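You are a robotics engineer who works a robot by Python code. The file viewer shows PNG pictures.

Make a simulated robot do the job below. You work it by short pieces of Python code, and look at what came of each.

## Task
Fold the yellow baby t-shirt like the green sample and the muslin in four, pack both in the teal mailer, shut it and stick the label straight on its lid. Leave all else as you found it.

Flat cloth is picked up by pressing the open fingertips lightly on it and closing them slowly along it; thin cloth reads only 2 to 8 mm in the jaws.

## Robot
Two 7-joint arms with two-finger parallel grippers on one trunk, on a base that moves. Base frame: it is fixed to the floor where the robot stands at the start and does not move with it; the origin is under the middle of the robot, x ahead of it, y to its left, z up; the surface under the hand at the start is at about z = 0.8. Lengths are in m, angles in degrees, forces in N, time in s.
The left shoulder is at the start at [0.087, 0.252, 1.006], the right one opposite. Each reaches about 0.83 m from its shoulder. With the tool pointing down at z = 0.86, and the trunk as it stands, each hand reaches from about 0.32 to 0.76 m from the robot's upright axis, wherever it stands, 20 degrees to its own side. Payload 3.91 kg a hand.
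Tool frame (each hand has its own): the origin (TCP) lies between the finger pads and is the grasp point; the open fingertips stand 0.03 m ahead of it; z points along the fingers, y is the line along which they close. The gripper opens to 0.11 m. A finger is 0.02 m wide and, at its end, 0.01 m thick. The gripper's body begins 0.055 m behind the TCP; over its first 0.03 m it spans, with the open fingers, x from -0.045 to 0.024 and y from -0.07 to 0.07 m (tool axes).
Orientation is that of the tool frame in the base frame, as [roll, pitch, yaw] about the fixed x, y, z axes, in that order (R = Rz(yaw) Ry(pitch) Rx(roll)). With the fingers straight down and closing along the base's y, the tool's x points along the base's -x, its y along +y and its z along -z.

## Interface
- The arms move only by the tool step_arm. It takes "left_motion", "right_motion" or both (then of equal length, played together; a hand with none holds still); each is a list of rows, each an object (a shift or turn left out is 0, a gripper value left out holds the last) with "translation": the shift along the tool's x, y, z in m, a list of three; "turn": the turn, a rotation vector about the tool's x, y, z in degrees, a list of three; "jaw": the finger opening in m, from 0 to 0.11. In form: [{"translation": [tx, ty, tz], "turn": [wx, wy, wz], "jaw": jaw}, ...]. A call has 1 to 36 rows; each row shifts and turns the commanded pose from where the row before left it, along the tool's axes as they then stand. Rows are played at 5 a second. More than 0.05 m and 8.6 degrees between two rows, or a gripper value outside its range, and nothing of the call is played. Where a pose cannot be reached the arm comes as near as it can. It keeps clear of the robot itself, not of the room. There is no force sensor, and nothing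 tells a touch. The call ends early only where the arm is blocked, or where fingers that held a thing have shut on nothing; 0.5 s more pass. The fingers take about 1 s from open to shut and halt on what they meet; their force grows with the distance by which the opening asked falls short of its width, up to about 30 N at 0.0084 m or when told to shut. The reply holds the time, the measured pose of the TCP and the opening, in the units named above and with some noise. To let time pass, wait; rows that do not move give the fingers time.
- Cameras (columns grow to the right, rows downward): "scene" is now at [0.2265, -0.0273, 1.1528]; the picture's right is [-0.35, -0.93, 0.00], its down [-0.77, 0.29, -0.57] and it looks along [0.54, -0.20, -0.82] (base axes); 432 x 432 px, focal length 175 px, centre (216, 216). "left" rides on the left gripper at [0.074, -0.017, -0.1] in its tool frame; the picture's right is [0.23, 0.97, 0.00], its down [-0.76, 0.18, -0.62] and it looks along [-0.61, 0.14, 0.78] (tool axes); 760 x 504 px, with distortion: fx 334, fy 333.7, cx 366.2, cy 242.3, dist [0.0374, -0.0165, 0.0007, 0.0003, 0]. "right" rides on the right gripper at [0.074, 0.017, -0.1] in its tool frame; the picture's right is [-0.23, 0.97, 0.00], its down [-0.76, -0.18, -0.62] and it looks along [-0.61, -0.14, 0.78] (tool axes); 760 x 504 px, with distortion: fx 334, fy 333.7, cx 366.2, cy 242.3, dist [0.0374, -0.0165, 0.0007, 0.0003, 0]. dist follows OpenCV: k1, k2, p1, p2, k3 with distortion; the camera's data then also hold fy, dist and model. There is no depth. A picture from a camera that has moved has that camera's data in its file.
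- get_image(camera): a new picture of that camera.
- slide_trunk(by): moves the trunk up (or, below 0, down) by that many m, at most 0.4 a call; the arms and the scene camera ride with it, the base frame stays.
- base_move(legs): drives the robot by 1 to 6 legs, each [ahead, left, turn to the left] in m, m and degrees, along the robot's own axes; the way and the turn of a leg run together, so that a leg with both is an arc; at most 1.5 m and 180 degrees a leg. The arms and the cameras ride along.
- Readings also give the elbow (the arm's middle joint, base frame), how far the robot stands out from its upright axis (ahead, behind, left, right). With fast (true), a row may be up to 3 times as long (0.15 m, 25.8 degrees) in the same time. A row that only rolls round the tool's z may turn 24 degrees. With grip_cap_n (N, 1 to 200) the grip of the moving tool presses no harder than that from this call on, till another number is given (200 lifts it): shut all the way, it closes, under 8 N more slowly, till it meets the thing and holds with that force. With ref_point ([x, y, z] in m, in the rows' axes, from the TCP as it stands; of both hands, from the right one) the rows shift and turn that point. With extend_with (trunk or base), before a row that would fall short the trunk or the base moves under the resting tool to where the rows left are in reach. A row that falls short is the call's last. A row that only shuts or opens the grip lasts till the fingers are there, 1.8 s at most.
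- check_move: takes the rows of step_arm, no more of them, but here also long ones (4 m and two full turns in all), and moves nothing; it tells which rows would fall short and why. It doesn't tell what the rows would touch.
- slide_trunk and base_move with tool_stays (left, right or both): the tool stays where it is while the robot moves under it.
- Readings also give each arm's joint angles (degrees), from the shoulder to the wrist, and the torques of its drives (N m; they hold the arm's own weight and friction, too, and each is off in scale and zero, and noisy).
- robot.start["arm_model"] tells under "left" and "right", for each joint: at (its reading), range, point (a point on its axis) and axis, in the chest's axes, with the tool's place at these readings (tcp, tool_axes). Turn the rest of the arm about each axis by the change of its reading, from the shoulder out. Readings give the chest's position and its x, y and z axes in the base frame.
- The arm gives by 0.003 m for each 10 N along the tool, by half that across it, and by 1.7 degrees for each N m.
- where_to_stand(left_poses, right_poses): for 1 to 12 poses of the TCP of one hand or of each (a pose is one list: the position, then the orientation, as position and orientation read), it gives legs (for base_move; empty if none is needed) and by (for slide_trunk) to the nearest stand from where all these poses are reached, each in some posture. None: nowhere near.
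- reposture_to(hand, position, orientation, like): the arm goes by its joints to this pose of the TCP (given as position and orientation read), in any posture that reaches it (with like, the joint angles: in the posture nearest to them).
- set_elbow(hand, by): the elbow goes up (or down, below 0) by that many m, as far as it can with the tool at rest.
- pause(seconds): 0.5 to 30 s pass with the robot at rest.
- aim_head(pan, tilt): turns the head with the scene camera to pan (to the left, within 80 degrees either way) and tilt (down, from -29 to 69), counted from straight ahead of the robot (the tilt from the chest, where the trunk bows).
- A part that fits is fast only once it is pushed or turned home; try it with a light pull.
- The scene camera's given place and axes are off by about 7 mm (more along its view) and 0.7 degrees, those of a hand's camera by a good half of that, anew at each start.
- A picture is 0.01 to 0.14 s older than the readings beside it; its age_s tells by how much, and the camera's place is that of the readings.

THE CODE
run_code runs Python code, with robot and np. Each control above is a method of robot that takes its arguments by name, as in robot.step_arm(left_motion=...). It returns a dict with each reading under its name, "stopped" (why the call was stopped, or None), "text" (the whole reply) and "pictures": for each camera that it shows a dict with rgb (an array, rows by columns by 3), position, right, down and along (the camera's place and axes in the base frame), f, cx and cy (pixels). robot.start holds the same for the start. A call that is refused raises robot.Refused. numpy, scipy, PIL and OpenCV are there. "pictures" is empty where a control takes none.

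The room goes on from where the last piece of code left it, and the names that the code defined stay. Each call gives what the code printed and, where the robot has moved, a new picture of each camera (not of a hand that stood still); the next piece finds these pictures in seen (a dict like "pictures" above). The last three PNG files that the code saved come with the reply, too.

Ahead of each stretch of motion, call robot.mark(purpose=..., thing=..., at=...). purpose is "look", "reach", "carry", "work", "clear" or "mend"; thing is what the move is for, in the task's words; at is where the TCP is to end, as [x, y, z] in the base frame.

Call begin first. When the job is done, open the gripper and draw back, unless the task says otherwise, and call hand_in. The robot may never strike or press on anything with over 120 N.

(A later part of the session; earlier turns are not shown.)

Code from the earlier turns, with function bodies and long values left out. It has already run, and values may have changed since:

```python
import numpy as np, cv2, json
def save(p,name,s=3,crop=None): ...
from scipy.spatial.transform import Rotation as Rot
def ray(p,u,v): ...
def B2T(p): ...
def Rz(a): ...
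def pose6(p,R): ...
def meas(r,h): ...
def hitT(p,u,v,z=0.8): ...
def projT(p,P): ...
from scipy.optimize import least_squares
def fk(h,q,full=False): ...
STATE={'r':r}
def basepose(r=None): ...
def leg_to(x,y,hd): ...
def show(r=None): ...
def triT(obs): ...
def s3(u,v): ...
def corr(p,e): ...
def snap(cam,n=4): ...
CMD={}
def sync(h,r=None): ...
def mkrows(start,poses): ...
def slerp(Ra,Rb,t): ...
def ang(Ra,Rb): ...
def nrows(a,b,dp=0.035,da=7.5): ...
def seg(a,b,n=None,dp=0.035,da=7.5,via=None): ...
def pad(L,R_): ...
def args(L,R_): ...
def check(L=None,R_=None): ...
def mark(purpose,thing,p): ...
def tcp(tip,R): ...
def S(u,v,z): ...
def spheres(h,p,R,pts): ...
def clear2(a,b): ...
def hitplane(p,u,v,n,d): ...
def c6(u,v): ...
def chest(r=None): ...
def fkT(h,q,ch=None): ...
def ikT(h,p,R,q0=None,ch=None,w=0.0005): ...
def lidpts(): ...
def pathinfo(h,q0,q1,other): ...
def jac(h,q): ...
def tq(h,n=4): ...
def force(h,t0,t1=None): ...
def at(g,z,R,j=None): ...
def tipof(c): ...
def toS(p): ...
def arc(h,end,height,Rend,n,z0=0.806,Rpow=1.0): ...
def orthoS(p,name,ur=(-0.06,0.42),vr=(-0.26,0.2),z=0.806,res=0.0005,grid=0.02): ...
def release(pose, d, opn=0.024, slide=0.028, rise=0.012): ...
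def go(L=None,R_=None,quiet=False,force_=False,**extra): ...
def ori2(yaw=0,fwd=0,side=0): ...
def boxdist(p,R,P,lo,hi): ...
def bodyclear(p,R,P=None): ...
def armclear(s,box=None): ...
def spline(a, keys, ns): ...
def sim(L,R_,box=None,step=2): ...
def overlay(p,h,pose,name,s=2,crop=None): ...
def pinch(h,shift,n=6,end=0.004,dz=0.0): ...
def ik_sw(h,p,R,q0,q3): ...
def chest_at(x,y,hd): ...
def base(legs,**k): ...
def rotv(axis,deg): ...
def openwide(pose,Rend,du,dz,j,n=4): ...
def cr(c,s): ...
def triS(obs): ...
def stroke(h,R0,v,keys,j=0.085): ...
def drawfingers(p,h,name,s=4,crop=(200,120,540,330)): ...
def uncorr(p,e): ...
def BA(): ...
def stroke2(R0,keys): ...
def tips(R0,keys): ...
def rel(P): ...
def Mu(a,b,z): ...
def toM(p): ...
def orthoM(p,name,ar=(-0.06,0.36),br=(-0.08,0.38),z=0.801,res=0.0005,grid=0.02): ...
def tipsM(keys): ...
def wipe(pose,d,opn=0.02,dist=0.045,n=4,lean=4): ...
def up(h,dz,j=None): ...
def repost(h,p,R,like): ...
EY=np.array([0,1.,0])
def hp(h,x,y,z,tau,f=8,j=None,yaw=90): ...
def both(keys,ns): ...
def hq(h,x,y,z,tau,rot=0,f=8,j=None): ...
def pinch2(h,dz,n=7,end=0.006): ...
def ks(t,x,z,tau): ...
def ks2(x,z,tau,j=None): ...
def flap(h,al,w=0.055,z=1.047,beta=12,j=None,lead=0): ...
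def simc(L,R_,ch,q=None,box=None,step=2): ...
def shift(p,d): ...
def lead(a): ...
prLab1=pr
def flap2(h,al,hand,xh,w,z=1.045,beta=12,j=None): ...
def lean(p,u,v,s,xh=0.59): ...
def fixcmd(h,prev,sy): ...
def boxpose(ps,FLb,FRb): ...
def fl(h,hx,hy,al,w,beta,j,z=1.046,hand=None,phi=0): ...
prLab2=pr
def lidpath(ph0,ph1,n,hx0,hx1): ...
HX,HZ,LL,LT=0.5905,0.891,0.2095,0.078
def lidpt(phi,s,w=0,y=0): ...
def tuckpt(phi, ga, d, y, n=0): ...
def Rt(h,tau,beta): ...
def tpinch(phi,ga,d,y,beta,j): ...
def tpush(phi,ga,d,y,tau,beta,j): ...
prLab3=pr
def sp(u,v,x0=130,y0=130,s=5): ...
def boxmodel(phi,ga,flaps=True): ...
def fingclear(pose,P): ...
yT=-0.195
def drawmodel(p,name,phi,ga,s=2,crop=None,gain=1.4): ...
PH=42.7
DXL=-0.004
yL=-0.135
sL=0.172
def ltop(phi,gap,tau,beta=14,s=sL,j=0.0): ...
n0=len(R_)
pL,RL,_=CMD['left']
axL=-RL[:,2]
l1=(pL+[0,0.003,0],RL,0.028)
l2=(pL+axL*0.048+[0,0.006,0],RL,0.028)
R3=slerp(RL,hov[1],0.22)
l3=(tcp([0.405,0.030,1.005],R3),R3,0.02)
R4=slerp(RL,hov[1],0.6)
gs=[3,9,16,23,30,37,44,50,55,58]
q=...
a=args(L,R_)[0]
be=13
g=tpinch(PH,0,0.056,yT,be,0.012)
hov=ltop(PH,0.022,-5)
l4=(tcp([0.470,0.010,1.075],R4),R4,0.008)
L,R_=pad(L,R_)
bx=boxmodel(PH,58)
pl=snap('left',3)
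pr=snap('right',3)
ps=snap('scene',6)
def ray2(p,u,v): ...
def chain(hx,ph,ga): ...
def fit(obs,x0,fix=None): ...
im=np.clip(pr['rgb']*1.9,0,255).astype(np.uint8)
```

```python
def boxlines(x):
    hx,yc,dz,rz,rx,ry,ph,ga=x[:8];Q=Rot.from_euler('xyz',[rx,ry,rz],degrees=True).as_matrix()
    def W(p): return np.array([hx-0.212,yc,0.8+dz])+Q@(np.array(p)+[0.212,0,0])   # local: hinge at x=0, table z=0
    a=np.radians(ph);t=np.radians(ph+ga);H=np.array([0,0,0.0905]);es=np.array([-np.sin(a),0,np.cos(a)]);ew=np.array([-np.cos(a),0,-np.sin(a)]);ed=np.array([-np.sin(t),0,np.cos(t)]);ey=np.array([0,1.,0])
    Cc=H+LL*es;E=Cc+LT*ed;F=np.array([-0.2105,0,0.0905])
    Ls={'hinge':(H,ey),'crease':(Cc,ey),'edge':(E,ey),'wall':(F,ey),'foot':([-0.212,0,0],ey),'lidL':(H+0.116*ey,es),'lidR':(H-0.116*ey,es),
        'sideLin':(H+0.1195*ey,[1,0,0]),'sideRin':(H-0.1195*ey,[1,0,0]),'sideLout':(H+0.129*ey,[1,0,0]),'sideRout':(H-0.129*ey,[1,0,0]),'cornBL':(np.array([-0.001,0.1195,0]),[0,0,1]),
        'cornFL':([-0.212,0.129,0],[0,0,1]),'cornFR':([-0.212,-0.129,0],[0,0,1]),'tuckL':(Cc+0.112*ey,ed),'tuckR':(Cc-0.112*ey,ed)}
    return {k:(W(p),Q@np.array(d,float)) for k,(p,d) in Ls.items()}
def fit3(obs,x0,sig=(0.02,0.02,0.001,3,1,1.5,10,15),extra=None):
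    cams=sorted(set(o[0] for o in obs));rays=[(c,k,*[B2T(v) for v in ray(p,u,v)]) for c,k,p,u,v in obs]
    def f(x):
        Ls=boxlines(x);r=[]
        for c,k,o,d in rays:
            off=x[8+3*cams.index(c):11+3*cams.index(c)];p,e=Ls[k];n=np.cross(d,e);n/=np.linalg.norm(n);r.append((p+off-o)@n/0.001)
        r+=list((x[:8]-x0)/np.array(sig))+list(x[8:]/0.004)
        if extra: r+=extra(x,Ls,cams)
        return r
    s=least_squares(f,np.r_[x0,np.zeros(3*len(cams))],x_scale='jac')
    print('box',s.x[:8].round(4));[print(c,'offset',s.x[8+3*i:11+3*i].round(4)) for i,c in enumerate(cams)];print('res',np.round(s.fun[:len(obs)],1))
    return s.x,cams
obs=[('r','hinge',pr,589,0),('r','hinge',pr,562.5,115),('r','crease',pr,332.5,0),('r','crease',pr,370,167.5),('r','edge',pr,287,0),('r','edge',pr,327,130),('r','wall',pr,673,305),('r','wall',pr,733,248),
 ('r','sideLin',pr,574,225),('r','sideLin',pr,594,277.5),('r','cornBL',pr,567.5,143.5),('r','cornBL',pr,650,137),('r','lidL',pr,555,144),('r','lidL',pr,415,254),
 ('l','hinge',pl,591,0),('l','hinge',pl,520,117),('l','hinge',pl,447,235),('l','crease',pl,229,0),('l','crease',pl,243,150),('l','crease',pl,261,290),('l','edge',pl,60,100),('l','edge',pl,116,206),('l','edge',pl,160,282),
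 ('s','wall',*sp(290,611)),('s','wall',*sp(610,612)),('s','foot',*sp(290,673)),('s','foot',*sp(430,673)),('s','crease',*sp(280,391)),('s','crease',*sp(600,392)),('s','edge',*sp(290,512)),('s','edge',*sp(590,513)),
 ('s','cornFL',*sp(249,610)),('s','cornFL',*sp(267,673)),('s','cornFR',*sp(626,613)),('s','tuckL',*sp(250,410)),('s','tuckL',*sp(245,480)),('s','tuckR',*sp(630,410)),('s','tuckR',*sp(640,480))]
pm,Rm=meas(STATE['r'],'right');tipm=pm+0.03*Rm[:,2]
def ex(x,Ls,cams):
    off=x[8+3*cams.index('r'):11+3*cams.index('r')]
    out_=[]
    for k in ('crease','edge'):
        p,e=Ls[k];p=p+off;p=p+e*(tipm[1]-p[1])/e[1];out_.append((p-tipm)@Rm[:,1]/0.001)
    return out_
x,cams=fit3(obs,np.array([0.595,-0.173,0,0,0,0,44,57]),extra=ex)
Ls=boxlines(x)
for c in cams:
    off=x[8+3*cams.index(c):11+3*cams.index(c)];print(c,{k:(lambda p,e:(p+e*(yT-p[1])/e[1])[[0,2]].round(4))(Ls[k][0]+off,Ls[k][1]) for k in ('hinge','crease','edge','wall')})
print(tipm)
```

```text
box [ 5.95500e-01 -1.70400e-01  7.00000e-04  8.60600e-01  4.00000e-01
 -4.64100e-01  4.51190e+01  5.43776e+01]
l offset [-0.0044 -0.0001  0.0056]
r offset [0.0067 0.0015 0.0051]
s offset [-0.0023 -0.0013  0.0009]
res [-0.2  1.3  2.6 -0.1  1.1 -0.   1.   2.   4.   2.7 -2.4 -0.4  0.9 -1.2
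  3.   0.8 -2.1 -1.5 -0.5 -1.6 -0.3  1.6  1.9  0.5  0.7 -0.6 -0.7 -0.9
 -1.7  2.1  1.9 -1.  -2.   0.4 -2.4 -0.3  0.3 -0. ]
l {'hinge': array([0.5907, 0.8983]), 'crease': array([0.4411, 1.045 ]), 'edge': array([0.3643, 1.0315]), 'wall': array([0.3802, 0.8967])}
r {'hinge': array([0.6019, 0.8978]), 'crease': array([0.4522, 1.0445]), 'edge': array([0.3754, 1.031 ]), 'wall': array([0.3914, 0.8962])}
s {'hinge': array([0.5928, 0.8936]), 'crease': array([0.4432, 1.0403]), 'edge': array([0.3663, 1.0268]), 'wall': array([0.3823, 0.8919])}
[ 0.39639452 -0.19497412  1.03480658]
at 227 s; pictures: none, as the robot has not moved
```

```python
HX,HZ=0.602,0.897;DXL=-0.011;YC=-0.170;dC=0.0566
def ltop(phi,gap,tau,beta=14,s=0.172,j=0.008,y=-0.135):
    R=Rt('left',tau,beta);a=np.radians(phi);n=np.array([np.cos(a),0,np.sin(a)])
    ext=max(-(R@[x,yy,0])@n for x in (-.009,.009) for yy in (-(j/2+.006),j/2+.006))
    t=lidpt(phi,s,-(gap+ext+0.00125),y)+[DXL,0,0];return (tcp(t,R),R,j)
def tpush(phi,ga,tau,beta,j,d=None):
    R=Rt('right',tau,beta);t=np.radians(phi+ga);n=np.array([np.cos(t),0,np.sin(t)])
    ext=max(-(R@[x,yy,0])@n for x in (-.009,.009) for yy in (0,-.006))
    c=tuckpt(phi,ga,d or dC,yT,0.00125+ext);return (tcp(c+R[:,1]*j/2,R),R,j)
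path=[(45,58,99.5,13,0.010),(45.3,63,97,12,0.020),(46,69,93.5,11,0.031),(47,76,89,10,0.042),(48.5,83,84,8,0.046),(50.5,89,79,6,0.046),(53,95,73.5,4,0.046),(55.5,100,68,2,0.046),(58.5,103.5,63,1,0.046),(61.5,105.5,59,0,0.046),(63.5,106,57,0,0.046)]
R_=[tpush(*p) for p in path]
L=[ltop(p[0],g_,-5+0.5*(p[0]-45)) for p,g_ in zip(path,[0.011,0.007,0.004,0.002,0.001,0,0,0,0,0,0])]
print((R_[0][0]-CMD['right'][0]).round(4),(L[0][0]-CMD['left'][0]).round(4))
q=None
for i in range(len(L)):
    bx=boxmodel(path[i][0],path[i][1]);print('Rfing',fingclear(R_[i],bx[0]),end=' ');q=simc([L[i]],[R_[i]],chest(),q,box=bx)
check(L,R_)
```

```text
[ 0.0027  0.     -0.0052] [-0.0062  0.     -0.0002]
Rfing 0.0013 0  | l [ 96  16 -79  72  93 -89 -34] e0.000/0 body 0.067 arm 0.084(13) | r [  79   24 -117  121  -46  -98   14] e0.000/0 body 0.056 arm 0.075(13) | LR 0.08 (0, 0)
Rfing 0.0012 0  | l [ 96  16 -79  73  93 -88 -33] e0.000/0 body 0.064 arm 0.081(13) | r [  78   23 -117  121  -44  -98   14] e0.000/0 body 0.058 arm 0.077(13) | LR 0.077 (0, 0)
Rfing 0.0011 0  | l [ 95  17 -79  75  92 -88 -32] e0.000/0 body 0.062 arm 0.079(13) | r [  77   23 -116  120  -41  -98   14] e0.000/0 body 0.060 arm 0.080(13) | LR 0.077 (0, 0)
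Rfing 0.0011 0  | l [ 95  17 -79  76  92 -87 -32] e0.000/0 body 0.061 arm 0.078(13) | r [  75   23 -114  121  -37  -98   15] e0.000/0 body 0.063 arm 0.084(13) | LR 0.078 (0, 0)
Rfing 0.0014 0  | l [ 94  18 -79  78  91 -86 -30] e0.000/0 body 0.061 arm 0.078(13) | r [  74   22 -112  121  -32  -99   14] e0.000/0 body 0.068 arm 0.090(13) | LR 0.078 (0, 0)
Rfing 0.0016 0  | l [ 94  19 -80  81  90 -85 -29] e0.000/0 body 0.061 arm 0.078(13) | r [  73   22 -110  121  -26  -99   13] e0.000/0 body 0.073 arm 0.096(13) | LR 0.078 (0, 0)
Rfing 0.0016 0  | l [ 93  20 -80  84  88 -84 -28] e0.000/0 body 0.062 arm 0.079(13) | r [  72   21 -107  121  -20 -100   12] e0.000/0 body 0.079 arm 0.104(13) | LR 0.077 (0, 0)
Rfing 0.0013 0  | l [ 93  21 -81  86  87 -82 -26] e0.000/0 body 0.063 arm 0.079(13) | r [  72   20 -104  120  -14 -100   11] e0.000/0 body 0.085 arm 0.111(13) | LR 0.076 (0, 0)
Rfing 0.0006 0  | l [ 92  22 -82  89  85 -81 -24] e0.000/0 body 0.064 arm 0.080(13) | r [  71   20 -102  120   -8 -100   10] e0.000/0 body 0.079 arm 0.117(13) | LR 0.068 (4, 4)
Rfing 0.0 0  | l [ 91  23 -82  92  82 -80 -23] e0.000/0 body 0.065 arm 0.081(13) | r [  70   20 -100  119   -4 -100    9] e0.000/0 body 0.071 arm 0.120(13) | LR 0.058 (4, 4)
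Rfing 0.0 0  | l [ 91  23 -83  93  81 -79 -22] e0.000/0 body 0.065 arm 0.082(13) | r [  70   20 -100  119   -2  -99    9] e0.000/0 body 0.067 arm 0.120(13) | LR 0.054 (4, 4)
CHECK: every row is in reach
at 227 s; pictures: scene
```

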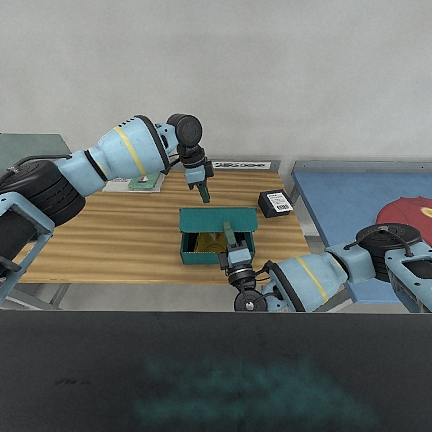

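```python
mark('work','teal mailer tuck flap',R_[-1][0])
go(L,R_)
pl=snap('left',3); pr=snap('right',3);ps=snap('scene',6)
im=np.clip(ps['rgb']*1.3,0,255).astype(np.uint8);save(im,'s.png',7,(160,185,280,290))
im=np.clip(pr['rgb']*1.6,0,255).astype(np.uint8);save(im,'r.png',2,(200,0,640,330))
```

```text
left err mm [-0.6  0.1  1. ] deg 0.2 jaw 0.0084
right err mm [-0.   0.6  0.6] deg 0.2 jaw 0.0461
t 230.1 stopped None base [-0.046 -0.166  0.1  ] chest [-0.1059, -0.1317, 1.2455]
left [ 0.438  -0.1276  1.0111] z [ 0.07 -0.24 -0.97] y [1.   0.   0.07] jaw 0.0084 q [91.3, 23.3, -83.4, 93.0, 81.6, -78.2, -21.8] tq [19.53, -0.5, 9.27, 0.55, 0.19, 0.28, 0.15] elb [0.29 0.19 1.18]
right [ 0.363  -0.1944  0.9331] z [ 0.84 -0.   -0.54] y [-0.54  0.   -0.84] jaw 0.0461 q [69.5, 19.8, -99.2, 118.9, -2.8, -99.4, 8.4] tq [12.26, -0.65, 6.36, 3.37, -0.7, -0.07, -0.03] elb [ 0.25 -0.5   1.06]
at 230 s; pictures: scene, right, left, s.png, r.png
```

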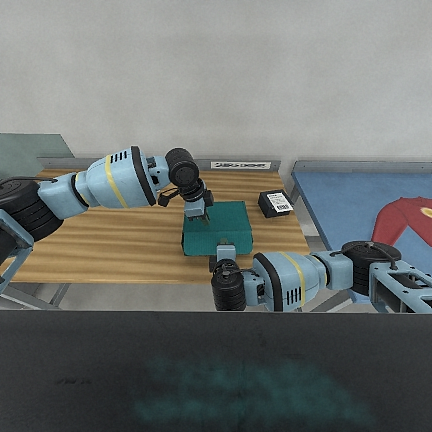

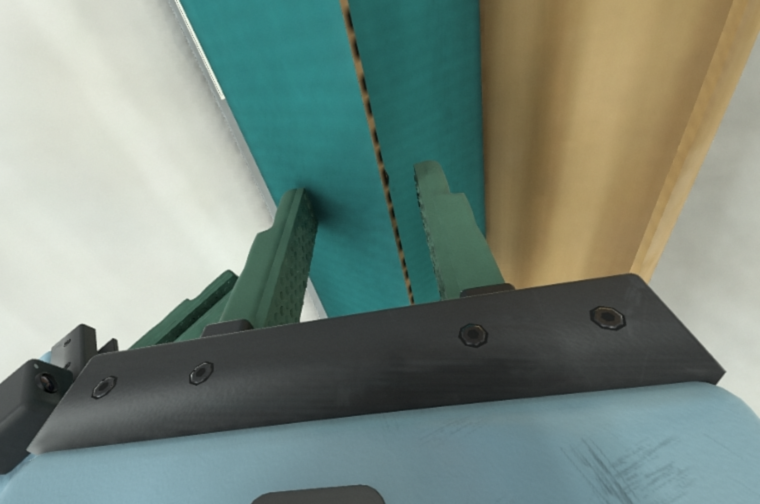

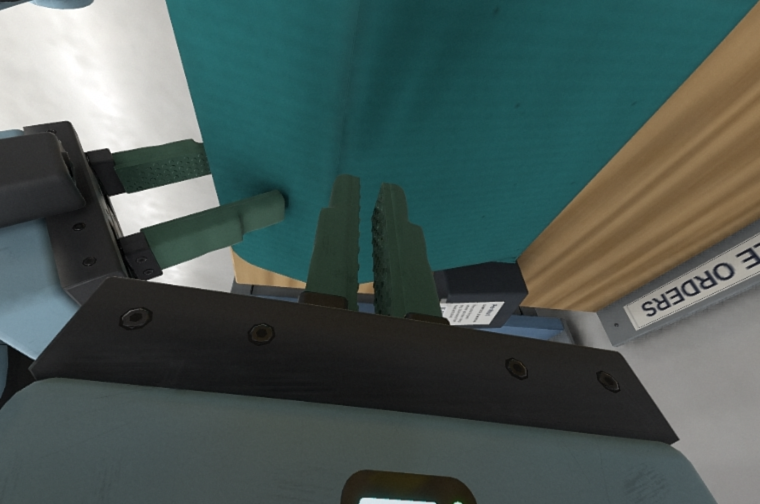

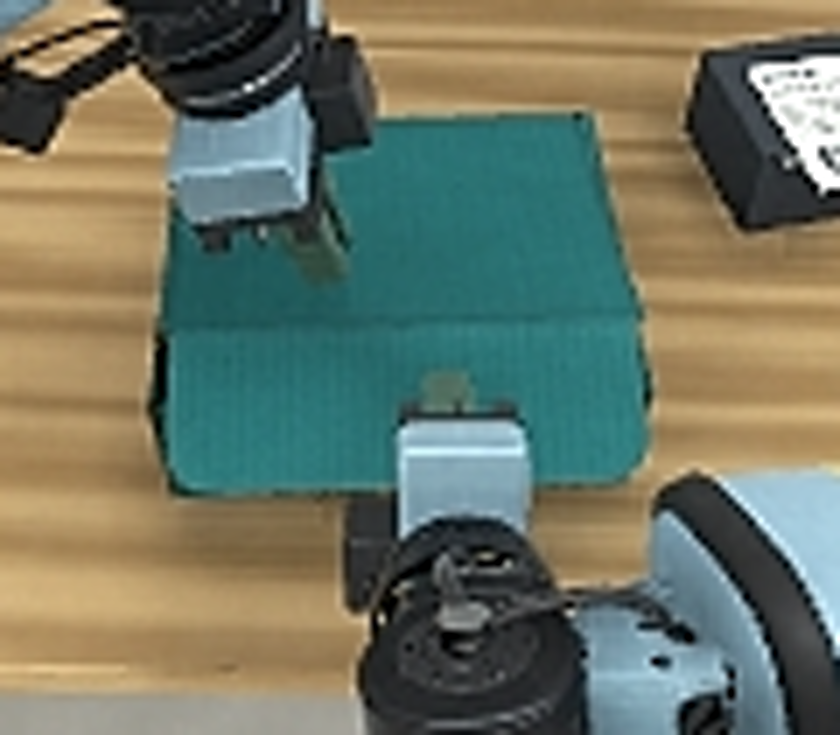

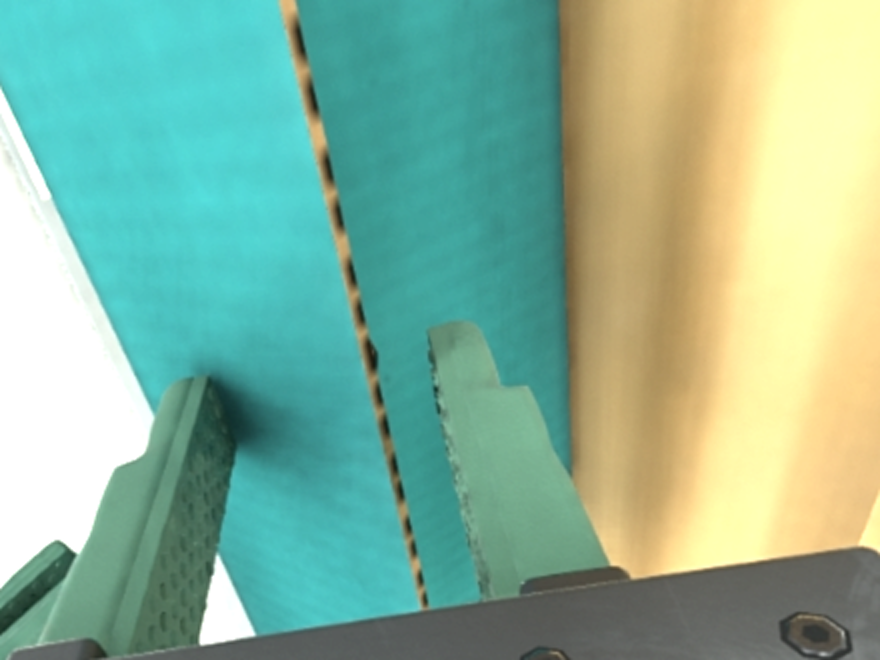

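```python
def s7(u,v): return (ps,160+(u+.5)/7-.5,185+(v+.5)/7-.5)
obs=[('r','edge',pr,344,0),('r','edge',pr,377,150),('r','edge',pr,411,298),('r','foot',pr,480,10),('r','foot',pr,485,220),('r','crease',pr,180,10),('r','crease',pr,270,193),('r','crease',pr,326,312),
 ('l','hinge',pl,757,2),('l','hinge',pl,640,133),('l','hinge',pl,520,258),('l','edge',pl,165,2),('l','edge',pl,205,145),('l','edge',pl,225,225),('l','crease',pl,356,10),('l','crease',pl,343,140),('l','lidR',pl,515,262),('l','lidR',pl,440,272),
 ('s','hinge',*s7(400,119)),('s','hinge',*s7(585,113)),('s','crease',*s7(180,330)),('s','crease',*s7(630,315)),('s','edge',*s7(230,495)),('s','edge',*s7(590,483)),
 ('s','tuckL',*s7(168,350)),('s','tuckL',*s7(164,440)),('s','tuckR',*s7(640,340)),('s','tuckR',*s7(650,430)),('s','sideLout',*s7(147,405)),('s','sideRout',*s7(654,395))]
x,cams=fit3(obs,np.array([0.63,-0.17,0,1,0,0,72,70]),sig=(0.03,0.02,0.001,3,0.5,0.5,15,20))
Ls=boxlines(x)
for c in cams:
    off=x[8+3*cams.index(c):11+3*cams.index(c)];print(c,{k:(lambda p,e:(p+e*(yT-p[1])/e[1])[[0,2]].round(4))(Ls[k][0]+off,Ls[k][1]) for k in ('hinge','crease','edge','wall')})
for h in ('left','right'):
    pm,Rm=meas(STATE['r'],h);j=STATE['r'][h+'_grip_width'];print(h,[(pm+Rm@[0,sg*j/2,0.03]).round(4) for sg in (-1,1)])
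```

```text
box [ 6.33300e-01 -1.75400e-01  5.00000e-04  2.52060e+00 -2.33400e-01
  2.11100e-01  7.53635e+01  3.43492e+01]
l offset [-0.0038 -0.0034  0.0039]
r offset [0.0067 0.0003 0.0002]
s offset [-0.0028  0.0029  0.0042]
res [ 2.2  1.1 -0.3  0.6 -3.1 -0.   0.1 -1.   3.2  0.4 -1.2  1.5  0.6  1.1
 -1.2 -3.   1.3 -0.9  0.8 -0.6  0.2 -1.6  0.9  0.3 -0.1 -0.2  0.8  0.6
  0.2  1. ]
l {'hinge': array([0.6307, 0.8943]), 'crease': array([0.428 , 0.9479]), 'edge': array([0.3544, 0.9219]), 'wall': array([0.42 , 0.895])}
r {'hinge': array([0.6414, 0.8906]), 'crease': array([0.4387, 0.9443]), 'edge': array([0.3651, 0.9182]), 'wall': array([0.4307, 0.8913])}
s {'hinge': array([0.632 , 0.8946]), 'crease': array([0.4293, 0.9482]), 'edge': array([0.3557, 0.9222]), 'wall': array([0.4213, 0.8953])}
left [array([ 0.4359, -0.1349,  0.9818]), array([ 0.4443, -0.1349,  0.9824])]
right [array([ 0.4007, -0.1944,  0.9362]), array([ 0.3757, -0.1943,  0.8975])]
at 230 s; pictures: none, as the robot has not moved
```

```python
save(prLab1,'l.png',4,(50,0,270,190));save(prLab2,'r.png',5,(160,100,350,260));save(prLab3,'s.png',5,(145,40,335,185))
```

```text
at 230 s; pictures: l.png, r.png, s.png
```

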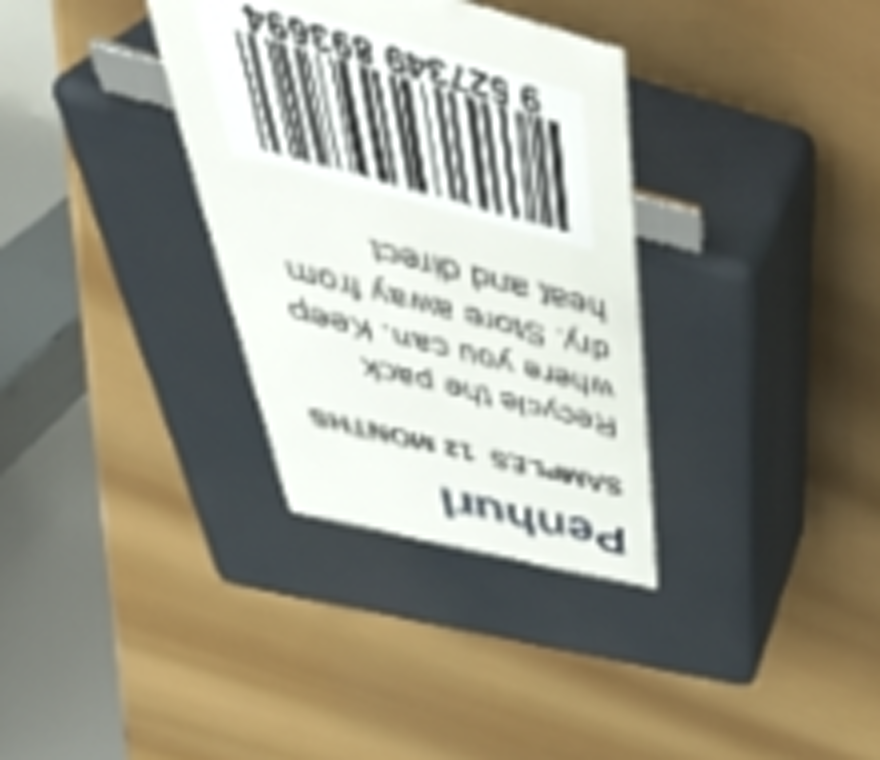

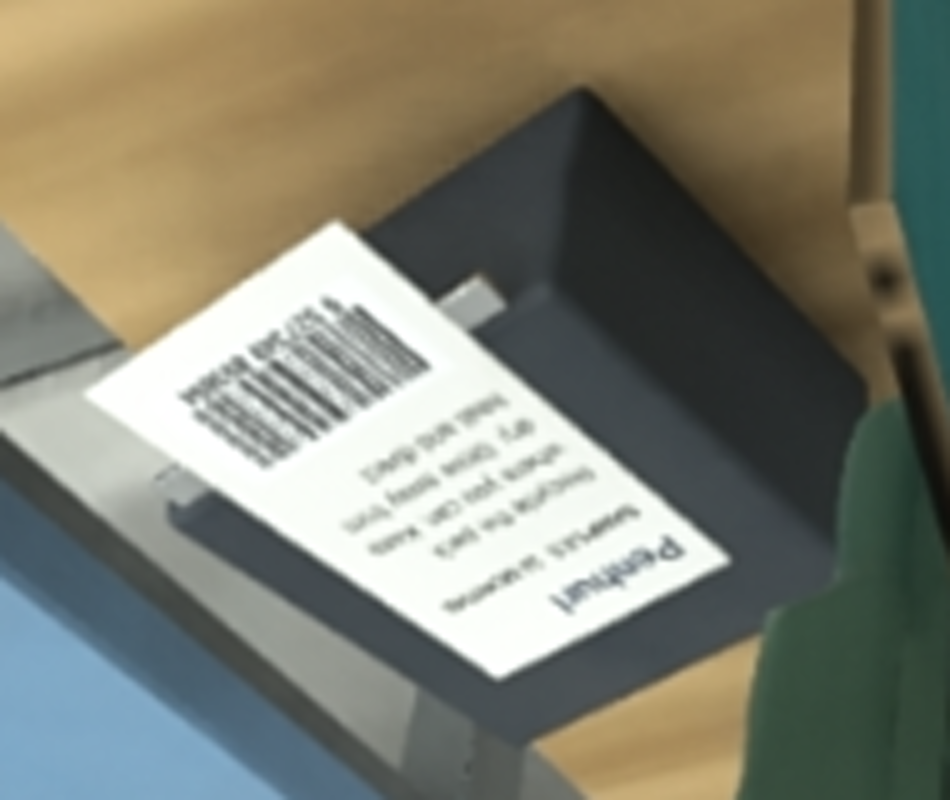

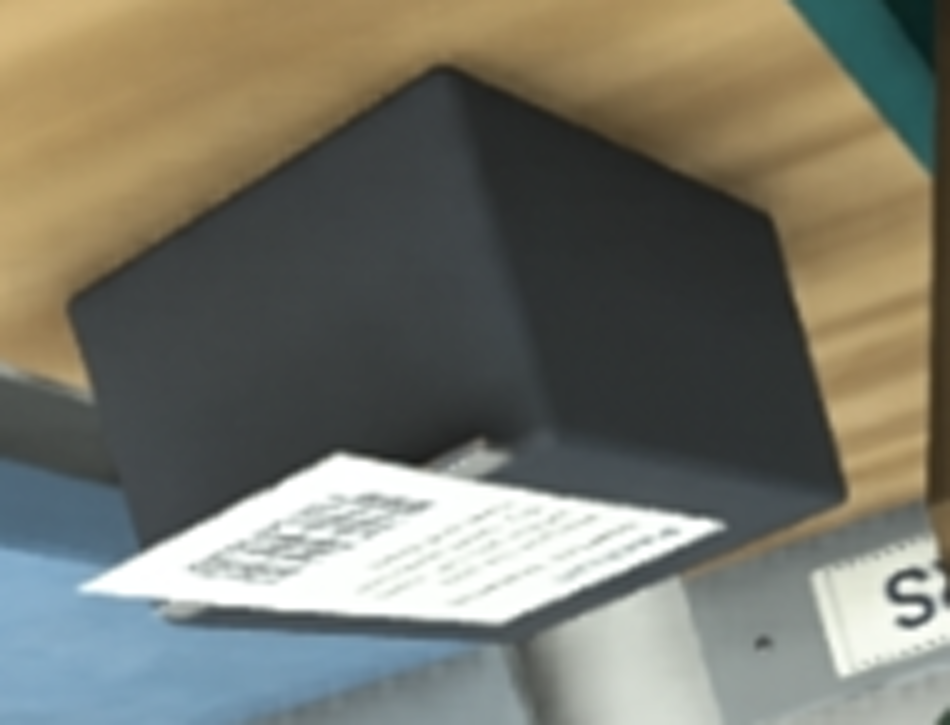

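```python
def c1(u,v): return (prLab1,50+(u+.5)/4-.5,(v+.5)/4-.5)
def c2(u,v): return (prLab2,160+(u+.5)/5-.5,100+(v+.5)/5-.5)
def c3(u,v): return (prLab3,145+(u+.5)/5-.5,40+(v+.5)/5-.5)
LB={}
for n,o in (('nearL',[c1(625,48),c2(336,218),c3(340,452)]),('nearR',[c2(83,393),c3(78,588)]),('farL',[c1(658,590),c2(734,563),c3(726,524)]),('farR',[c1(290,512),c2(497,681),c3(502,623)]),
            ('blade',[c1(701,208),c2(480,274),c3(485,438)]),('topNL',[c1(750,262),c2(550,288),c3(548,435)]),('botNL',[c1(812,135),c2(583,86),c3(443,65)])):
    LB[n],e=triT(o);print(n,LB[n],e)
for a,b in (('nearL','farL'),('nearR','farR'),('nearR','nearL'),('farR','farL')):
    d=LB[b]-LB[a];print(a,b,np.linalg.norm(d).round(4),np.degrees(np.arctan2(d[1],d[0])).round(1))
for hd,by in ((-12,-0.166),(-15,-0.15),(-20,-0.14)):
    ch=chest_at(-0.046,by,hd);print('heading',hd)
    HX=0.598
    R=Rt('left',0,20);pb=(tcp([0.587+0.041,-0.135,0.865],R),R,0.06);print(' L',*[np.round(v,3) for v in ikT('left',pb[0],pb[1],ch=ch,w=0.002)[:3]])
    yT=-0.19
    for p in (tpinch(60,28,0.045,yT,0,0),tpinch(42,73,0.045,yT,0,0),tpinch(42,73,0.045,yT,15,0),tpush(70,106,55,0,0.05,0.045)):
        print(' R',*[np.round(v,3) for v in ikT('right',p[0],p[1],ch=ch,w=0.002)[:3]])
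    R=Rz(8)@Rt('right',85,0);print(' label',*[np.round(v,3) for v in ikT('right',tcp([0.56,-0.46,0.87],R),R,ch=ch,w=0.002)[:3]])
```

```text
nearL [ 0.5877 -0.429   0.8764] [0.0009 0.0013 0.0012]
nearR [ 0.602  -0.5017  0.8763] [0.0011 0.0011]
farL [ 0.698  -0.406   0.8771] [0.0009 0.0019 0.0023]
farR [ 0.7133 -0.4795  0.8769] [0.0013 0.0014 0.0016]
blade [ 0.6091 -0.4129  0.8744] [0.0007 0.0012 0.0011]
topNL [ 0.6152 -0.4026  0.8756] [0.0002 0.002  0.0019]
botNL [ 0.615  -0.4023  0.8061] [0.001  0.0016 0.0012]
nearL farL 0.1127 11.8
nearR farR 0.1135 11.3
nearR nearL 0.0741 101.1
farR farL 0.0751 101.8
heading -12
 L [ 83.829   9.515 -74.6    22.856  90.978 -70.469 -70.51 ] 0.0 0.018
 R [  74.379    7.144 -112.251  115.223  -31.817 -104.088    9.713] 0.0 0.001
 R [  77.688    1.855 -120.878   95.121  -51.131 -105.196   22.116] 0.0 0.002
 R [  82.018    9.381 -124.273  100.703  -57.427  -91.991   25.459] 0.0 0.003
 R [  69.876    9.604 -100.502  110.793   -0.184  -91.14     3.55 ] 0.0 0.0
 label [  79.423   29.23  -120.857   71.996  -54.725  -49.157   59.693] 0.0 0.007
heading -15
 L [ 82.514  16.154 -75.515  33.606  90.374 -69.334 -63.282] 0.0 0.008
 R [  74.77     8.075 -112.402  115.693  -32.297 -100.726    9.868] 0.0 0.001
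 R [  78.039    2.021 -121.121   95.102  -51.92  -102.673   23.557] 0.0 0.003
 R [  82.681    9.2   -124.724  100.068  -58.352  -89.634   27.629] 0.0 0.003
 R [  70.593   10.011 -100.96   110.909    0.145  -88.271    2.364] 0.0 0.0
 label [  80.739   25.667 -123.503   67.431  -56.921  -47.301   64.891] 0.0 0.008
heading -20
 L [ 80.719  26.587 -76.244  46.835  90.021 -67.671 -55.335] 0.0 0.004
 R [  75.188    6.604 -112.455  114.3    -32.249  -95.855   10.012] 0.0 0.001
 R [  78.31    -0.494 -121.489   92.96   -52.258  -98.844   25.714] 0.0 0.003
 R [  83.376    6.164 -125.209   97.393  -58.851  -86.269   30.648] 0.0 0.003
 R [  71.311    7.796 -101.515  108.976    0.905  -84.27     0.305] 0.0 0.0
 label [  78.018   20.528 -118.109   59.823  -64.657  -40.834   68.713] 0.0 0.011
at 230 s; pictures: none, as the robot has not moved
```

```python
mark('mend','teal mailer tuck flap',CMD['right'][0])
before={h:CMD[h] for h in CMD}
base([leg_to(-0.046,-0.152,-15)],tool_stays='both')
for h in CMD: print(h,((CMD[h][0]-before[h][0])*1000).round(1),ang(CMD[h][1],before[h][1]),CMD[h][2])
pl=snap('left',3); pr=snap('right',3);ps=snap('scene',6)
im=np.clip(ps['rgb']*1.3,0,255).astype(np.uint8);save(im,'s.png',6,(120,170,280,300))
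```

```text
t 233.0 stopped None base [ -0.047  -0.149 -14.9  ] chest [-0.1001, -0.1181, 1.2456]
left [ 0.4375 -0.1274  1.0105] z [ 0.08 -0.24 -0.97] y [ 1.   -0.    0.08] jaw 0.0084 q [89.9, 41.9, -82.8, 108.4, 79.0, -77.6, -9.7] tq [17.87, 0.79, 9.21, 0.7, 0.08, 0.26, 0.2] elb [0.34 0.22 1.19]
right [ 0.3628 -0.1939  0.9329] z [ 0.84 -0.   -0.54] y [-0.54 -0.   -0.84] jaw 0.0461 q [71.7, 10.2, -100.6, 111.0, -1.0, -88.3, 2.3] tq [13.2, -1.77, 6.91, 2.91, -0.81, -0.01, -0.03] elb [ 0.18 -0.5   1.07]
left [-1.1  0.3  0.4] 0.2678404219952036 0.008
right [-0.2  1.1  0.4] 0.4120562305121096 0.046
at 233 s; pictures: scene, s.png
```

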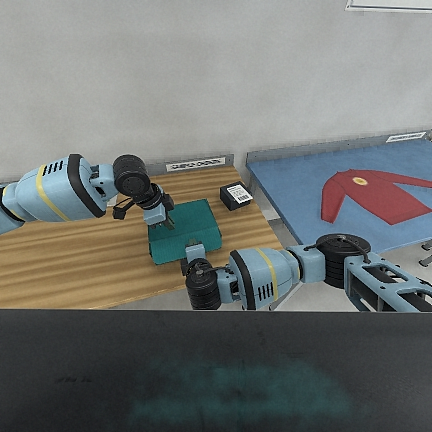

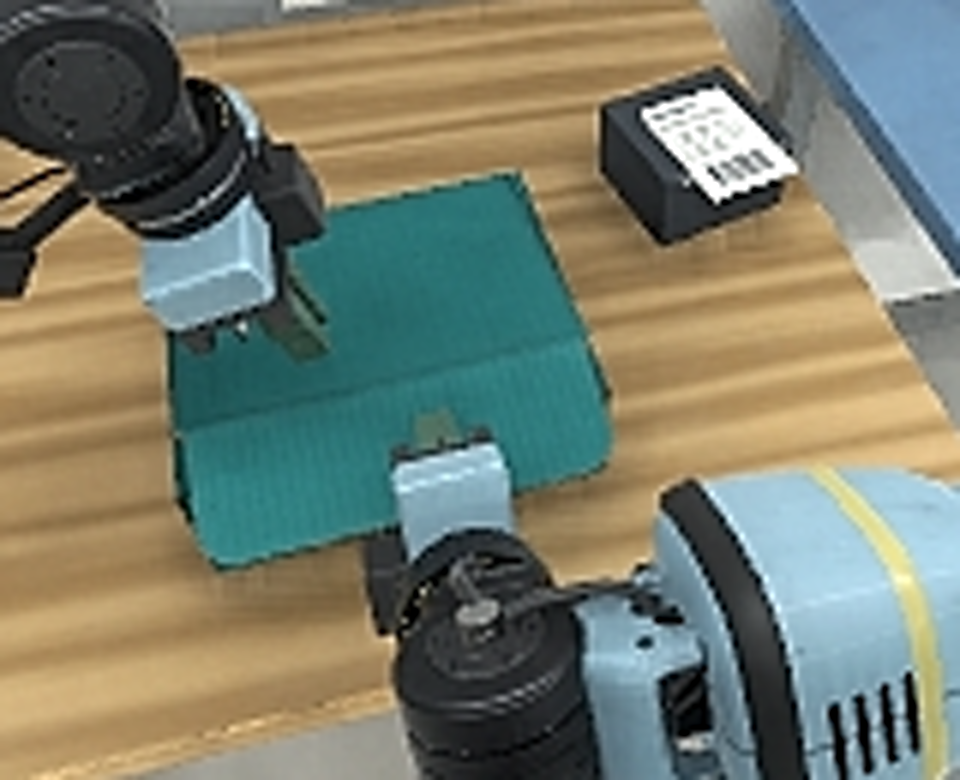

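```python
yT=-0.194
def cpose(cx,cz,tau,j,beta=0,rot=0):
    R=Rz(rot)@Rt('right',tau,beta);return (tcp(np.array([cx,yT,cz])+R[:,1]*max(j,0.0025)/2,R),R,j)
R_=[cpose(*a) for a in ((0.400,0.938,64,0.043),(0.400,0.941,71,0.036),(0.400,0.948,77,0.027),(0.401,0.959,82,0.018),(0.403,0.972,86,0.010),(0.4045,0.982,88,0.0),(0.4045,0.984,88,0.0),(0.4045,0.984,88,0.0))]
Rb=Rt('left',0,20)
lh=(tcp([0.615,-0.135,0.985],Rb),Rb,0.06)
L=seg(CMD['left'],lh,8,via=np.array([0.47,-0.127,1.075]))
for i in range(8):
    bx=None
HX,HZ=0.636,0.895
q=None
for i,(ph,ga) in enumerate(((75,34),(74,32),(73,28),(71,24),(68,22),(65,23),(65,23),(65,23))):
    bx=boxmodel(ph,ga);print('Lf',fingclear(L[i],bx[0]),end=' ');q=simc([L[i]],[R_[i]],chest(),q,box=bx)
mark('mend','teal mailer tuck flap',R_[-1][0])
go(L,R_)
pl=snap('left',3); pr=snap('right',3);ps=snap('scene',6)
im=np.clip(ps['rgb']*1.3,0,255).astype(np.uint8);save(im,'s.png',6,(120,170,280,300))
im=np.clip(pr['rgb']*1.9,0,255).astype(np.uint8);save(im,'r.png',2,(250,0,760,330))
```

```text
Lf 0.0426 0  | l [ 91  42 -81 106  82 -78 -12] e0.000/0 body 0.122 arm 0.135(13) | r [  71   10 -104  110  -10  -88    5] e0.000/0 body 0.055 arm 0.082(13) | LR 0.077 (4, 4)
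Lf 0.0495 0  | l [ 92  41 -80 103  84 -79 -15] e0.000/0 body 0.127 arm 0.141(13) | r [  70   10 -107  109  -18  -89    9] e0.000/0 body 0.050 arm 0.078(13) | LR 0.097 (0, 0)
Lf 0.0552 0  | l [ 92  41 -80  99  85 -79 -18] e0.000/0 body 0.129 arm 0.144(13) | r [  70    9 -109  108  -25  -90   11] e0.000/0 body 0.047 arm 0.075(13) | LR 0.103 (0, 0)
Lf 0.0557 0  | l [ 92  39 -79  94  87 -79 -22] e0.000/0 body 0.123 arm 0.142(13) | r [  71    9 -110  107  -29  -91   12] e0.000/0 body 0.045 arm 0.073(13) | LR 0.109 (0, 0)
Lf 0.0517 0  | l [ 92  38 -78  88  88 -79 -27] e0.000/0 body 0.112 arm 0.136(13) | r [  72    9 -110  107  -32  -92   12] e0.000/0 body 0.046 arm 0.075(13) | LR 0.118 (0, 0)
Lf 0.0478 0  | l [ 92  35 -78  79  90 -78 -33] e0.000/0 body 0.101 arm 0.131(13) | r [  73    9 -110  108  -34  -93   12] e0.000/0 body 0.049 arm 0.078(13) | LR 0.135 (0, 0)
Lf 0.0509 0  | l [ 92  31 -77  69  91 -78 -40] e0.000/0 body 0.105 arm 0.135(13) | r [  73    9 -110  108  -33  -93   12] e0.000/0 body 0.049 arm 0.077(13) | LR 0.152 (4, 0)
Lf 0.0521 0  | l [ 92  26 -77  54  92 -78 -49] e0.000/0 body 0.108 arm 0.137(13) | r [  73    9 -110  108  -33  -93   12] e0.000/0 body 0.049 arm 0.077(13) | LR 0.172 (4, 0)
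left err mm [ 0.4 -0.7  0.9] deg 0.3 jaw 0.0595
right err mm [ 0.4 -0.2 -0.3] deg 0.5 jaw 0.0022
t 235.0 stopped None base [ -0.047  -0.149 -14.9  ] chest [-0.1002, -0.1182, 1.2458]
left [ 0.6154 -0.1254  1.0141] z [-0.   -0.34 -0.94] y [ 1. -0.  0.] jaw 0.0595 q [91.1, 25.4, -75.6, 53.9, 91.4, -78.6, -49.7] tq [22.75, 0.41, 7.01, 0.91, 0.29, 0.36, 0.18] elb [0.37 0.12 1.19]
right [ 0.3748 -0.1942  0.9835] z [ 1.   -0.   -0.04] y [-0.04  0.01 -1.  ] jaw 0.0022 q [72.0, 8.9, -109.4, 108.1, -33.6, -92.9, 11.4] tq [13.2, -2.81, 6.69, 3.25, -1.1, -0.15, -0.24] elb [ 0.18 -0.49  1.07]
at 235 s; pictures: scene, right, left, s.png, r.png
```

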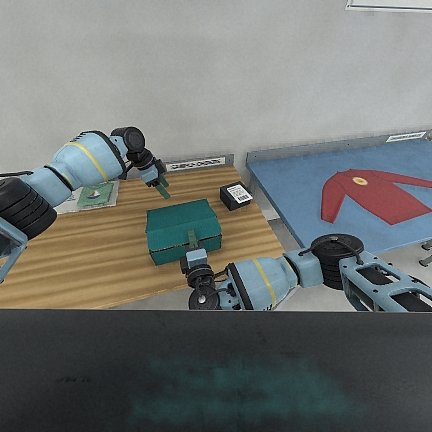

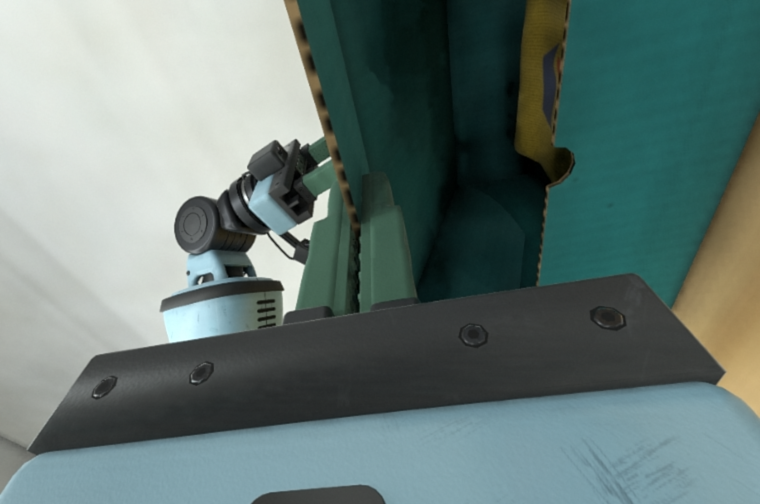

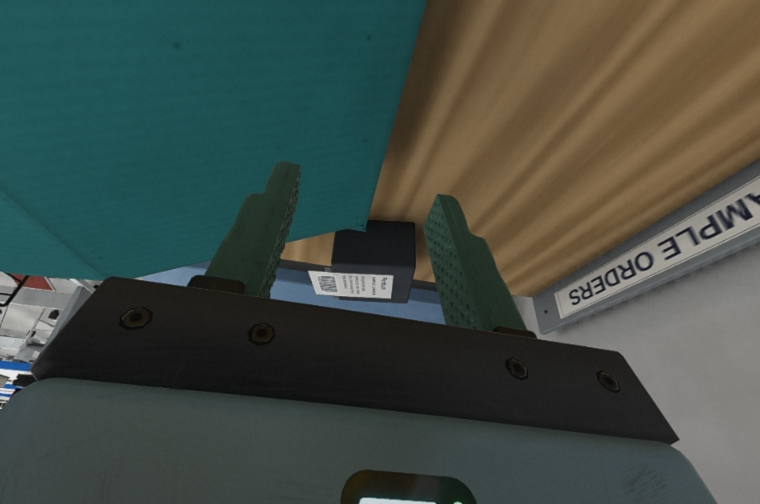

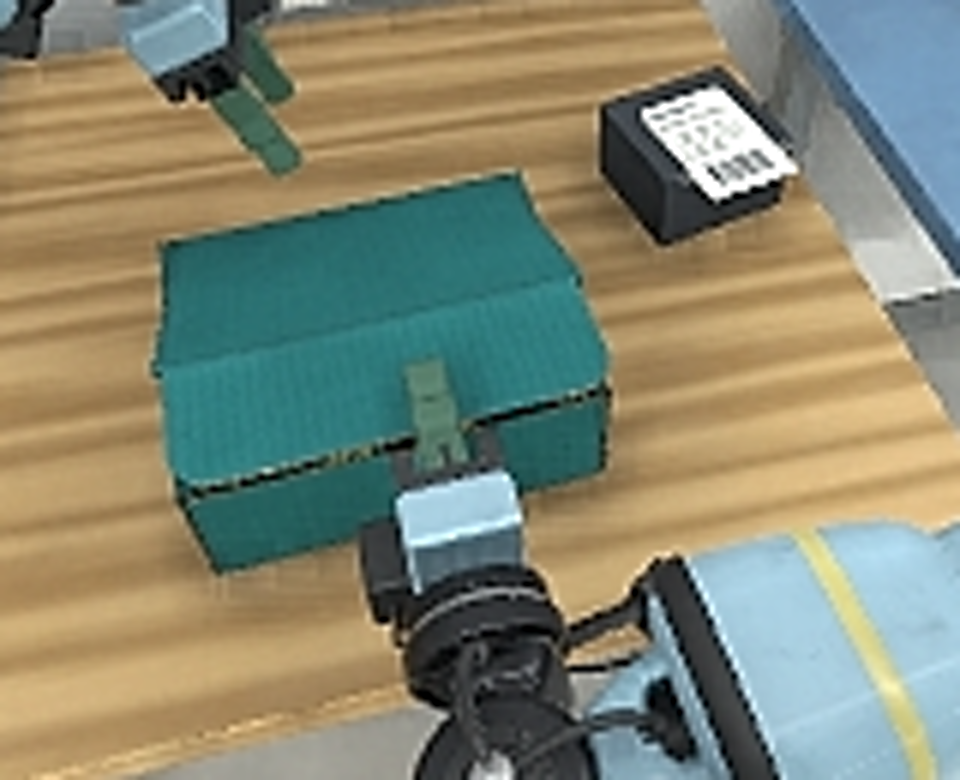

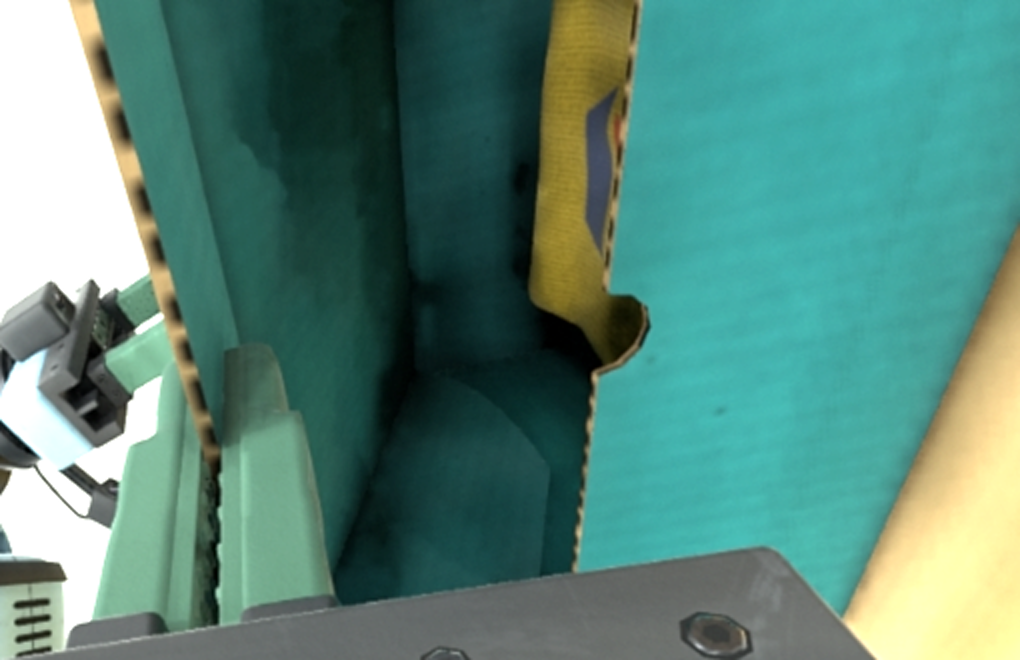

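```python
def s6(u,v): return (ps,120+(u+.5)/6-.5,170+(v+.5)/6-.5)
def r2(u,v): return (pr,250+(u+.5)/2-.5,(v+.5)/2-.5)
obs=[('r','edge',*r2(80,0)),('r','edge',*r2(152,245)),('r','edge',*r2(208,440)),('r','crease',*r2(163,0)),('r','crease',*r2(238,335)),('r','hinge',*r2(395,10)),('r','hinge',*r2(415,360)),
 ('r','wall',*r2(636,10)),('r','wall',*r2(609,270)),('r','wall',*r2(577,560)),('r','foot',*r2(1015,238)),('r','foot',*r2(848,612)),
 ('l','hinge',pl,425,3),('l','hinge',pl,395,115),('l','hinge',pl,367,225),('l','crease',pl,3,188),('l','crease',pl,100,273),('l','lidR',pl,355,230),('l','lidR',pl,140,274),
 ('s','hinge',*s6(175,241)),('s','hinge',*s6(510,174)),('s','crease',*s6(170,371)),('s','crease',*s6(570,281)),('s','edge',*s6(215,481)),('s','edge',*s6(585,386)),
 ('s','foot',*s6(230,572)),('s','foot',*s6(595,473)),('s','cornFL',*s6(178,492)),('s','cornFL',*s6(218,571)),('s','cornFR',*s6(610,398)),('s','cornFR',*s6(605,466)),('s','lidL',*s6(160,250)),('s','lidL',*s6(153,368)),('s','lidR',*s6(523,178)),('s','lidR',*s6(580,277))]
pm,Rm=meas(STATE['r'],'right');tipm=pm+0.03*Rm[:,2]
x,cams=fit3(obs,np.array([0.63,-0.175,0,2,0,0,65,23]),sig=(0.03,0.02,0.001,3,0.5,0.5,15,20),extra=ex)
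def rep(x,cams):
    Ls=boxlines(x);o={}
    for c in cams:
        off=x[8+3*cams.index(c):11+3*cams.index(c)];yy=-0.135 if c=='l' else yT
        o[c]={k:(lambda p,e:(p+e*(yy-p[1])/e[1])[[0,2]].round(4))(Ls[k][0]+off,Ls[k][1]) for k in ('hinge','crease','edge','wall')};print(c,o[c])
    return o
o=rep(x,cams);print(tipm,'d',np.linalg.norm(o['r']['crease']-tipm[[0,2]]))
```

```text
box [ 6.37700e-01 -1.76700e-01  5.00000e-04  2.89990e+00  2.17500e-01
 -7.88800e-01  6.51475e+01  2.04079e+01]
l offset [-0.0034 -0.0045  0.0047]
r offset [ 0.0076  0.0004 -0.0006]
s offset [-0.0041  0.0041  0.0033]
res [ 0.3  0.2 -0.2  0.4 -1.   3.4 -0.4  1.3  0.7 -1.4  0.7 -2.6  1.   0.7
 -1.2 -1.2  1.1  1.6 -1.1  3.5  3.2  1.3  1.1  0.4 -1.2  0.5 -0.5 -3.2
 -2.8  1.2  1.3 -8.7 -0.7  8.2 -2.5]
l {'hinge': array([0.631 , 0.8987]), 'crease': array([0.4394, 0.9842]), 'edge': array([0.3615, 0.9892]), 'wall': array([0.4202, 0.8959])}
r {'hinge': array([0.6452, 0.8932]), 'crease': array([0.4536, 0.9787]), 'edge': array([0.3757, 0.9837]), 'wall': array([0.4344, 0.8903])}
s {'hinge': array([0.6337, 0.8971]), 'crease': array([0.4421, 0.9826]), 'edge': array([0.3642, 0.9876]), 'wall': array([0.4229, 0.8942])}
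[ 0.40482277 -0.1943913   0.98240072] d 0.048917410891357004
at 235 s; pictures: none, as the robot has not moved
```

```python
dC=0.049;HZ=0.894;R0=CMD['right'][1];th0=88.0
def tp2(hx,ph,ga,rot,y,j=0.0):
    global HX
    HX=hx;R=rotv(EY,-(ph+ga-th0))@Rz(rot)@R0;return (tcp(tuckpt(ph,ga,dC,y),R),R,j)
p=tp2(0.645,65.1,22.9,0,-0.194);print(p[0]-CMD['right'][0]);off0=CMD['right'][0]-p[0]
R_=[];st=[]
n=12
for i in range(1,n+1):
    t=i/n;s=0.5*t+0.5*t*t*(3-2*t);u=min(1,t*1.8);u=u*u*(3-2*u)
    hx=0.645-0.043*u;ph=65.1+(43-65.1)*s;ga=22.9+(72-22.9)*s
    p=tp2(hx,ph,ga,-2.9*u,-0.194+0.004*u);R_.append((p[0]+off0*(1-t),p[1],0.0));st.append((hx,ph,ga))
yT=-0.19
lb=(tcp([0.634,-0.135,0.872],Rb),Rb,0.05);lm=(tcp([0.636,-0.135,0.955],Rb),Rb,0.05)
L=seg(CMD['left'],lm,7)+seg(lm,lb,5)
q=None
for i,(hx,ph,ga) in enumerate(st):
    HX=hx-0.011;HZ=0.897;bx=boxmodel(ph,ga);HZ=0.894
    if i%2: print('Lf',fingclear(L[i],bx[0]),end=' ');q=simc([L[i]],[R_[i]],chest(),q,box=bx)
HX=0.602
mark('mend','teal mailer tuck flap',R_[-1][0])
go(L,R_)
pl=snap('left',3); pr=snap('right',3);ps=snap('scene',6)
im=np.clip(ps['rgb']*1.3,0,255).astype(np.uint8);save(im,'s.png',6,(120,170,280,300))
im=np.clip(pr['rgb']*1.9,0,255).astype(np.uint8);save(im,'r.png',2,(250,0,760,330))
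im=np.clip(pl['rgb']*1.5,0,255).astype(np.uint8);save(im,'l.png',2,(150,0,600,330))
```

```text
[0.00154775 0.         0.00116632]
Lf 0.0487 0  | l [ 91  24 -76  51  91 -78 -51] e0.000/0 body 0.100 arm 0.130(13) | r [  72    8 -111  108  -37  -95   12] e0.000/0 body 0.046 arm 0.076(13) | LR 0.174 (4, 0)
Lf 0.0494 0  | l [ 90  23 -76  47  91 -77 -54] e0.000/0 body 0.096 arm 0.128(13) | r [  71    7 -112  107  -42  -99   12] e0.000/0 body 0.045 arm 0.078(13) | LR 0.182 (4, 0)
Lf 0.0502 0  | l [ 90  21 -76  43  92 -77 -56] e0.000/0 body 0.091 arm 0.126(13) | r [  71    6 -114  105  -47 -101   13] e0.000/0 body 0.044 arm 0.080(13) | LR 0.185 (4, 0)
Lf 0.0343 0  | l [ 89  19 -76  39  91 -75 -59] e0.000/0 body 0.070 arm 0.104(18) | r [  71    4 -115  100  -51 -101   16] e0.000/0 body 0.045 arm 0.081(13) | LR 0.173 (4, 0)
Lf 0.0091 0  | l [ 86  17 -76  35  91 -73 -62] e0.000/0 body 0.039 arm 0.071(18) | r [  72    3 -115   96  -54 -101   19] e0.000/0 body 0.043 arm 0.081(13) | LR 0.16 (4, 0)
Lf 0.006 0  | l [ 84  14 -76  29  92 -70 -66] e0.000/0 body 0.013 arm 0.042(18) | r [  72    2 -116   93  -56 -101   21] e0.000/0 body 0.038 arm 0.076(13) | LR 0.156 (5, 0)
left err mm [ 0.6 -0.1  2.9] deg 0.3 jaw 0.0502
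right err mm [ 0.3 -1.2 -0.4] deg 0.6 jaw 0.0022
t 237.8 stopped None base [ -0.047  -0.149 -14.9  ] chest [-0.1011, -0.1183, 1.2458]
left [ 0.6346 -0.1248  0.9031] z [ 0.   -0.35 -0.94] y [ 1. -0.  0.] jaw 0.0502 q [83.5, 14.1, -73.4, 28.7, 89.7, -70.8, -66.4] tq [18.97, -0.69, 3.24, 0.73, 0.14, -0.23, 0.09] elb [0.36 0.06 1.15]
right [ 0.3879 -0.1897  1.0134] z [ 0.9  -0.06  0.42] y [ 0.42  0.01 -0.91] jaw 0.0022 q [69.0, 3.6, -112.2, 92.2, -59.7, -98.3, 19.2] tq [14.26, -4.55, 6.29, 3.12, -1.61, 0.11, -0.06] elb [ 0.17 -0.46  1.05]
at 238 s; pictures: scene, right, left, s.png, r.png, l.png
```

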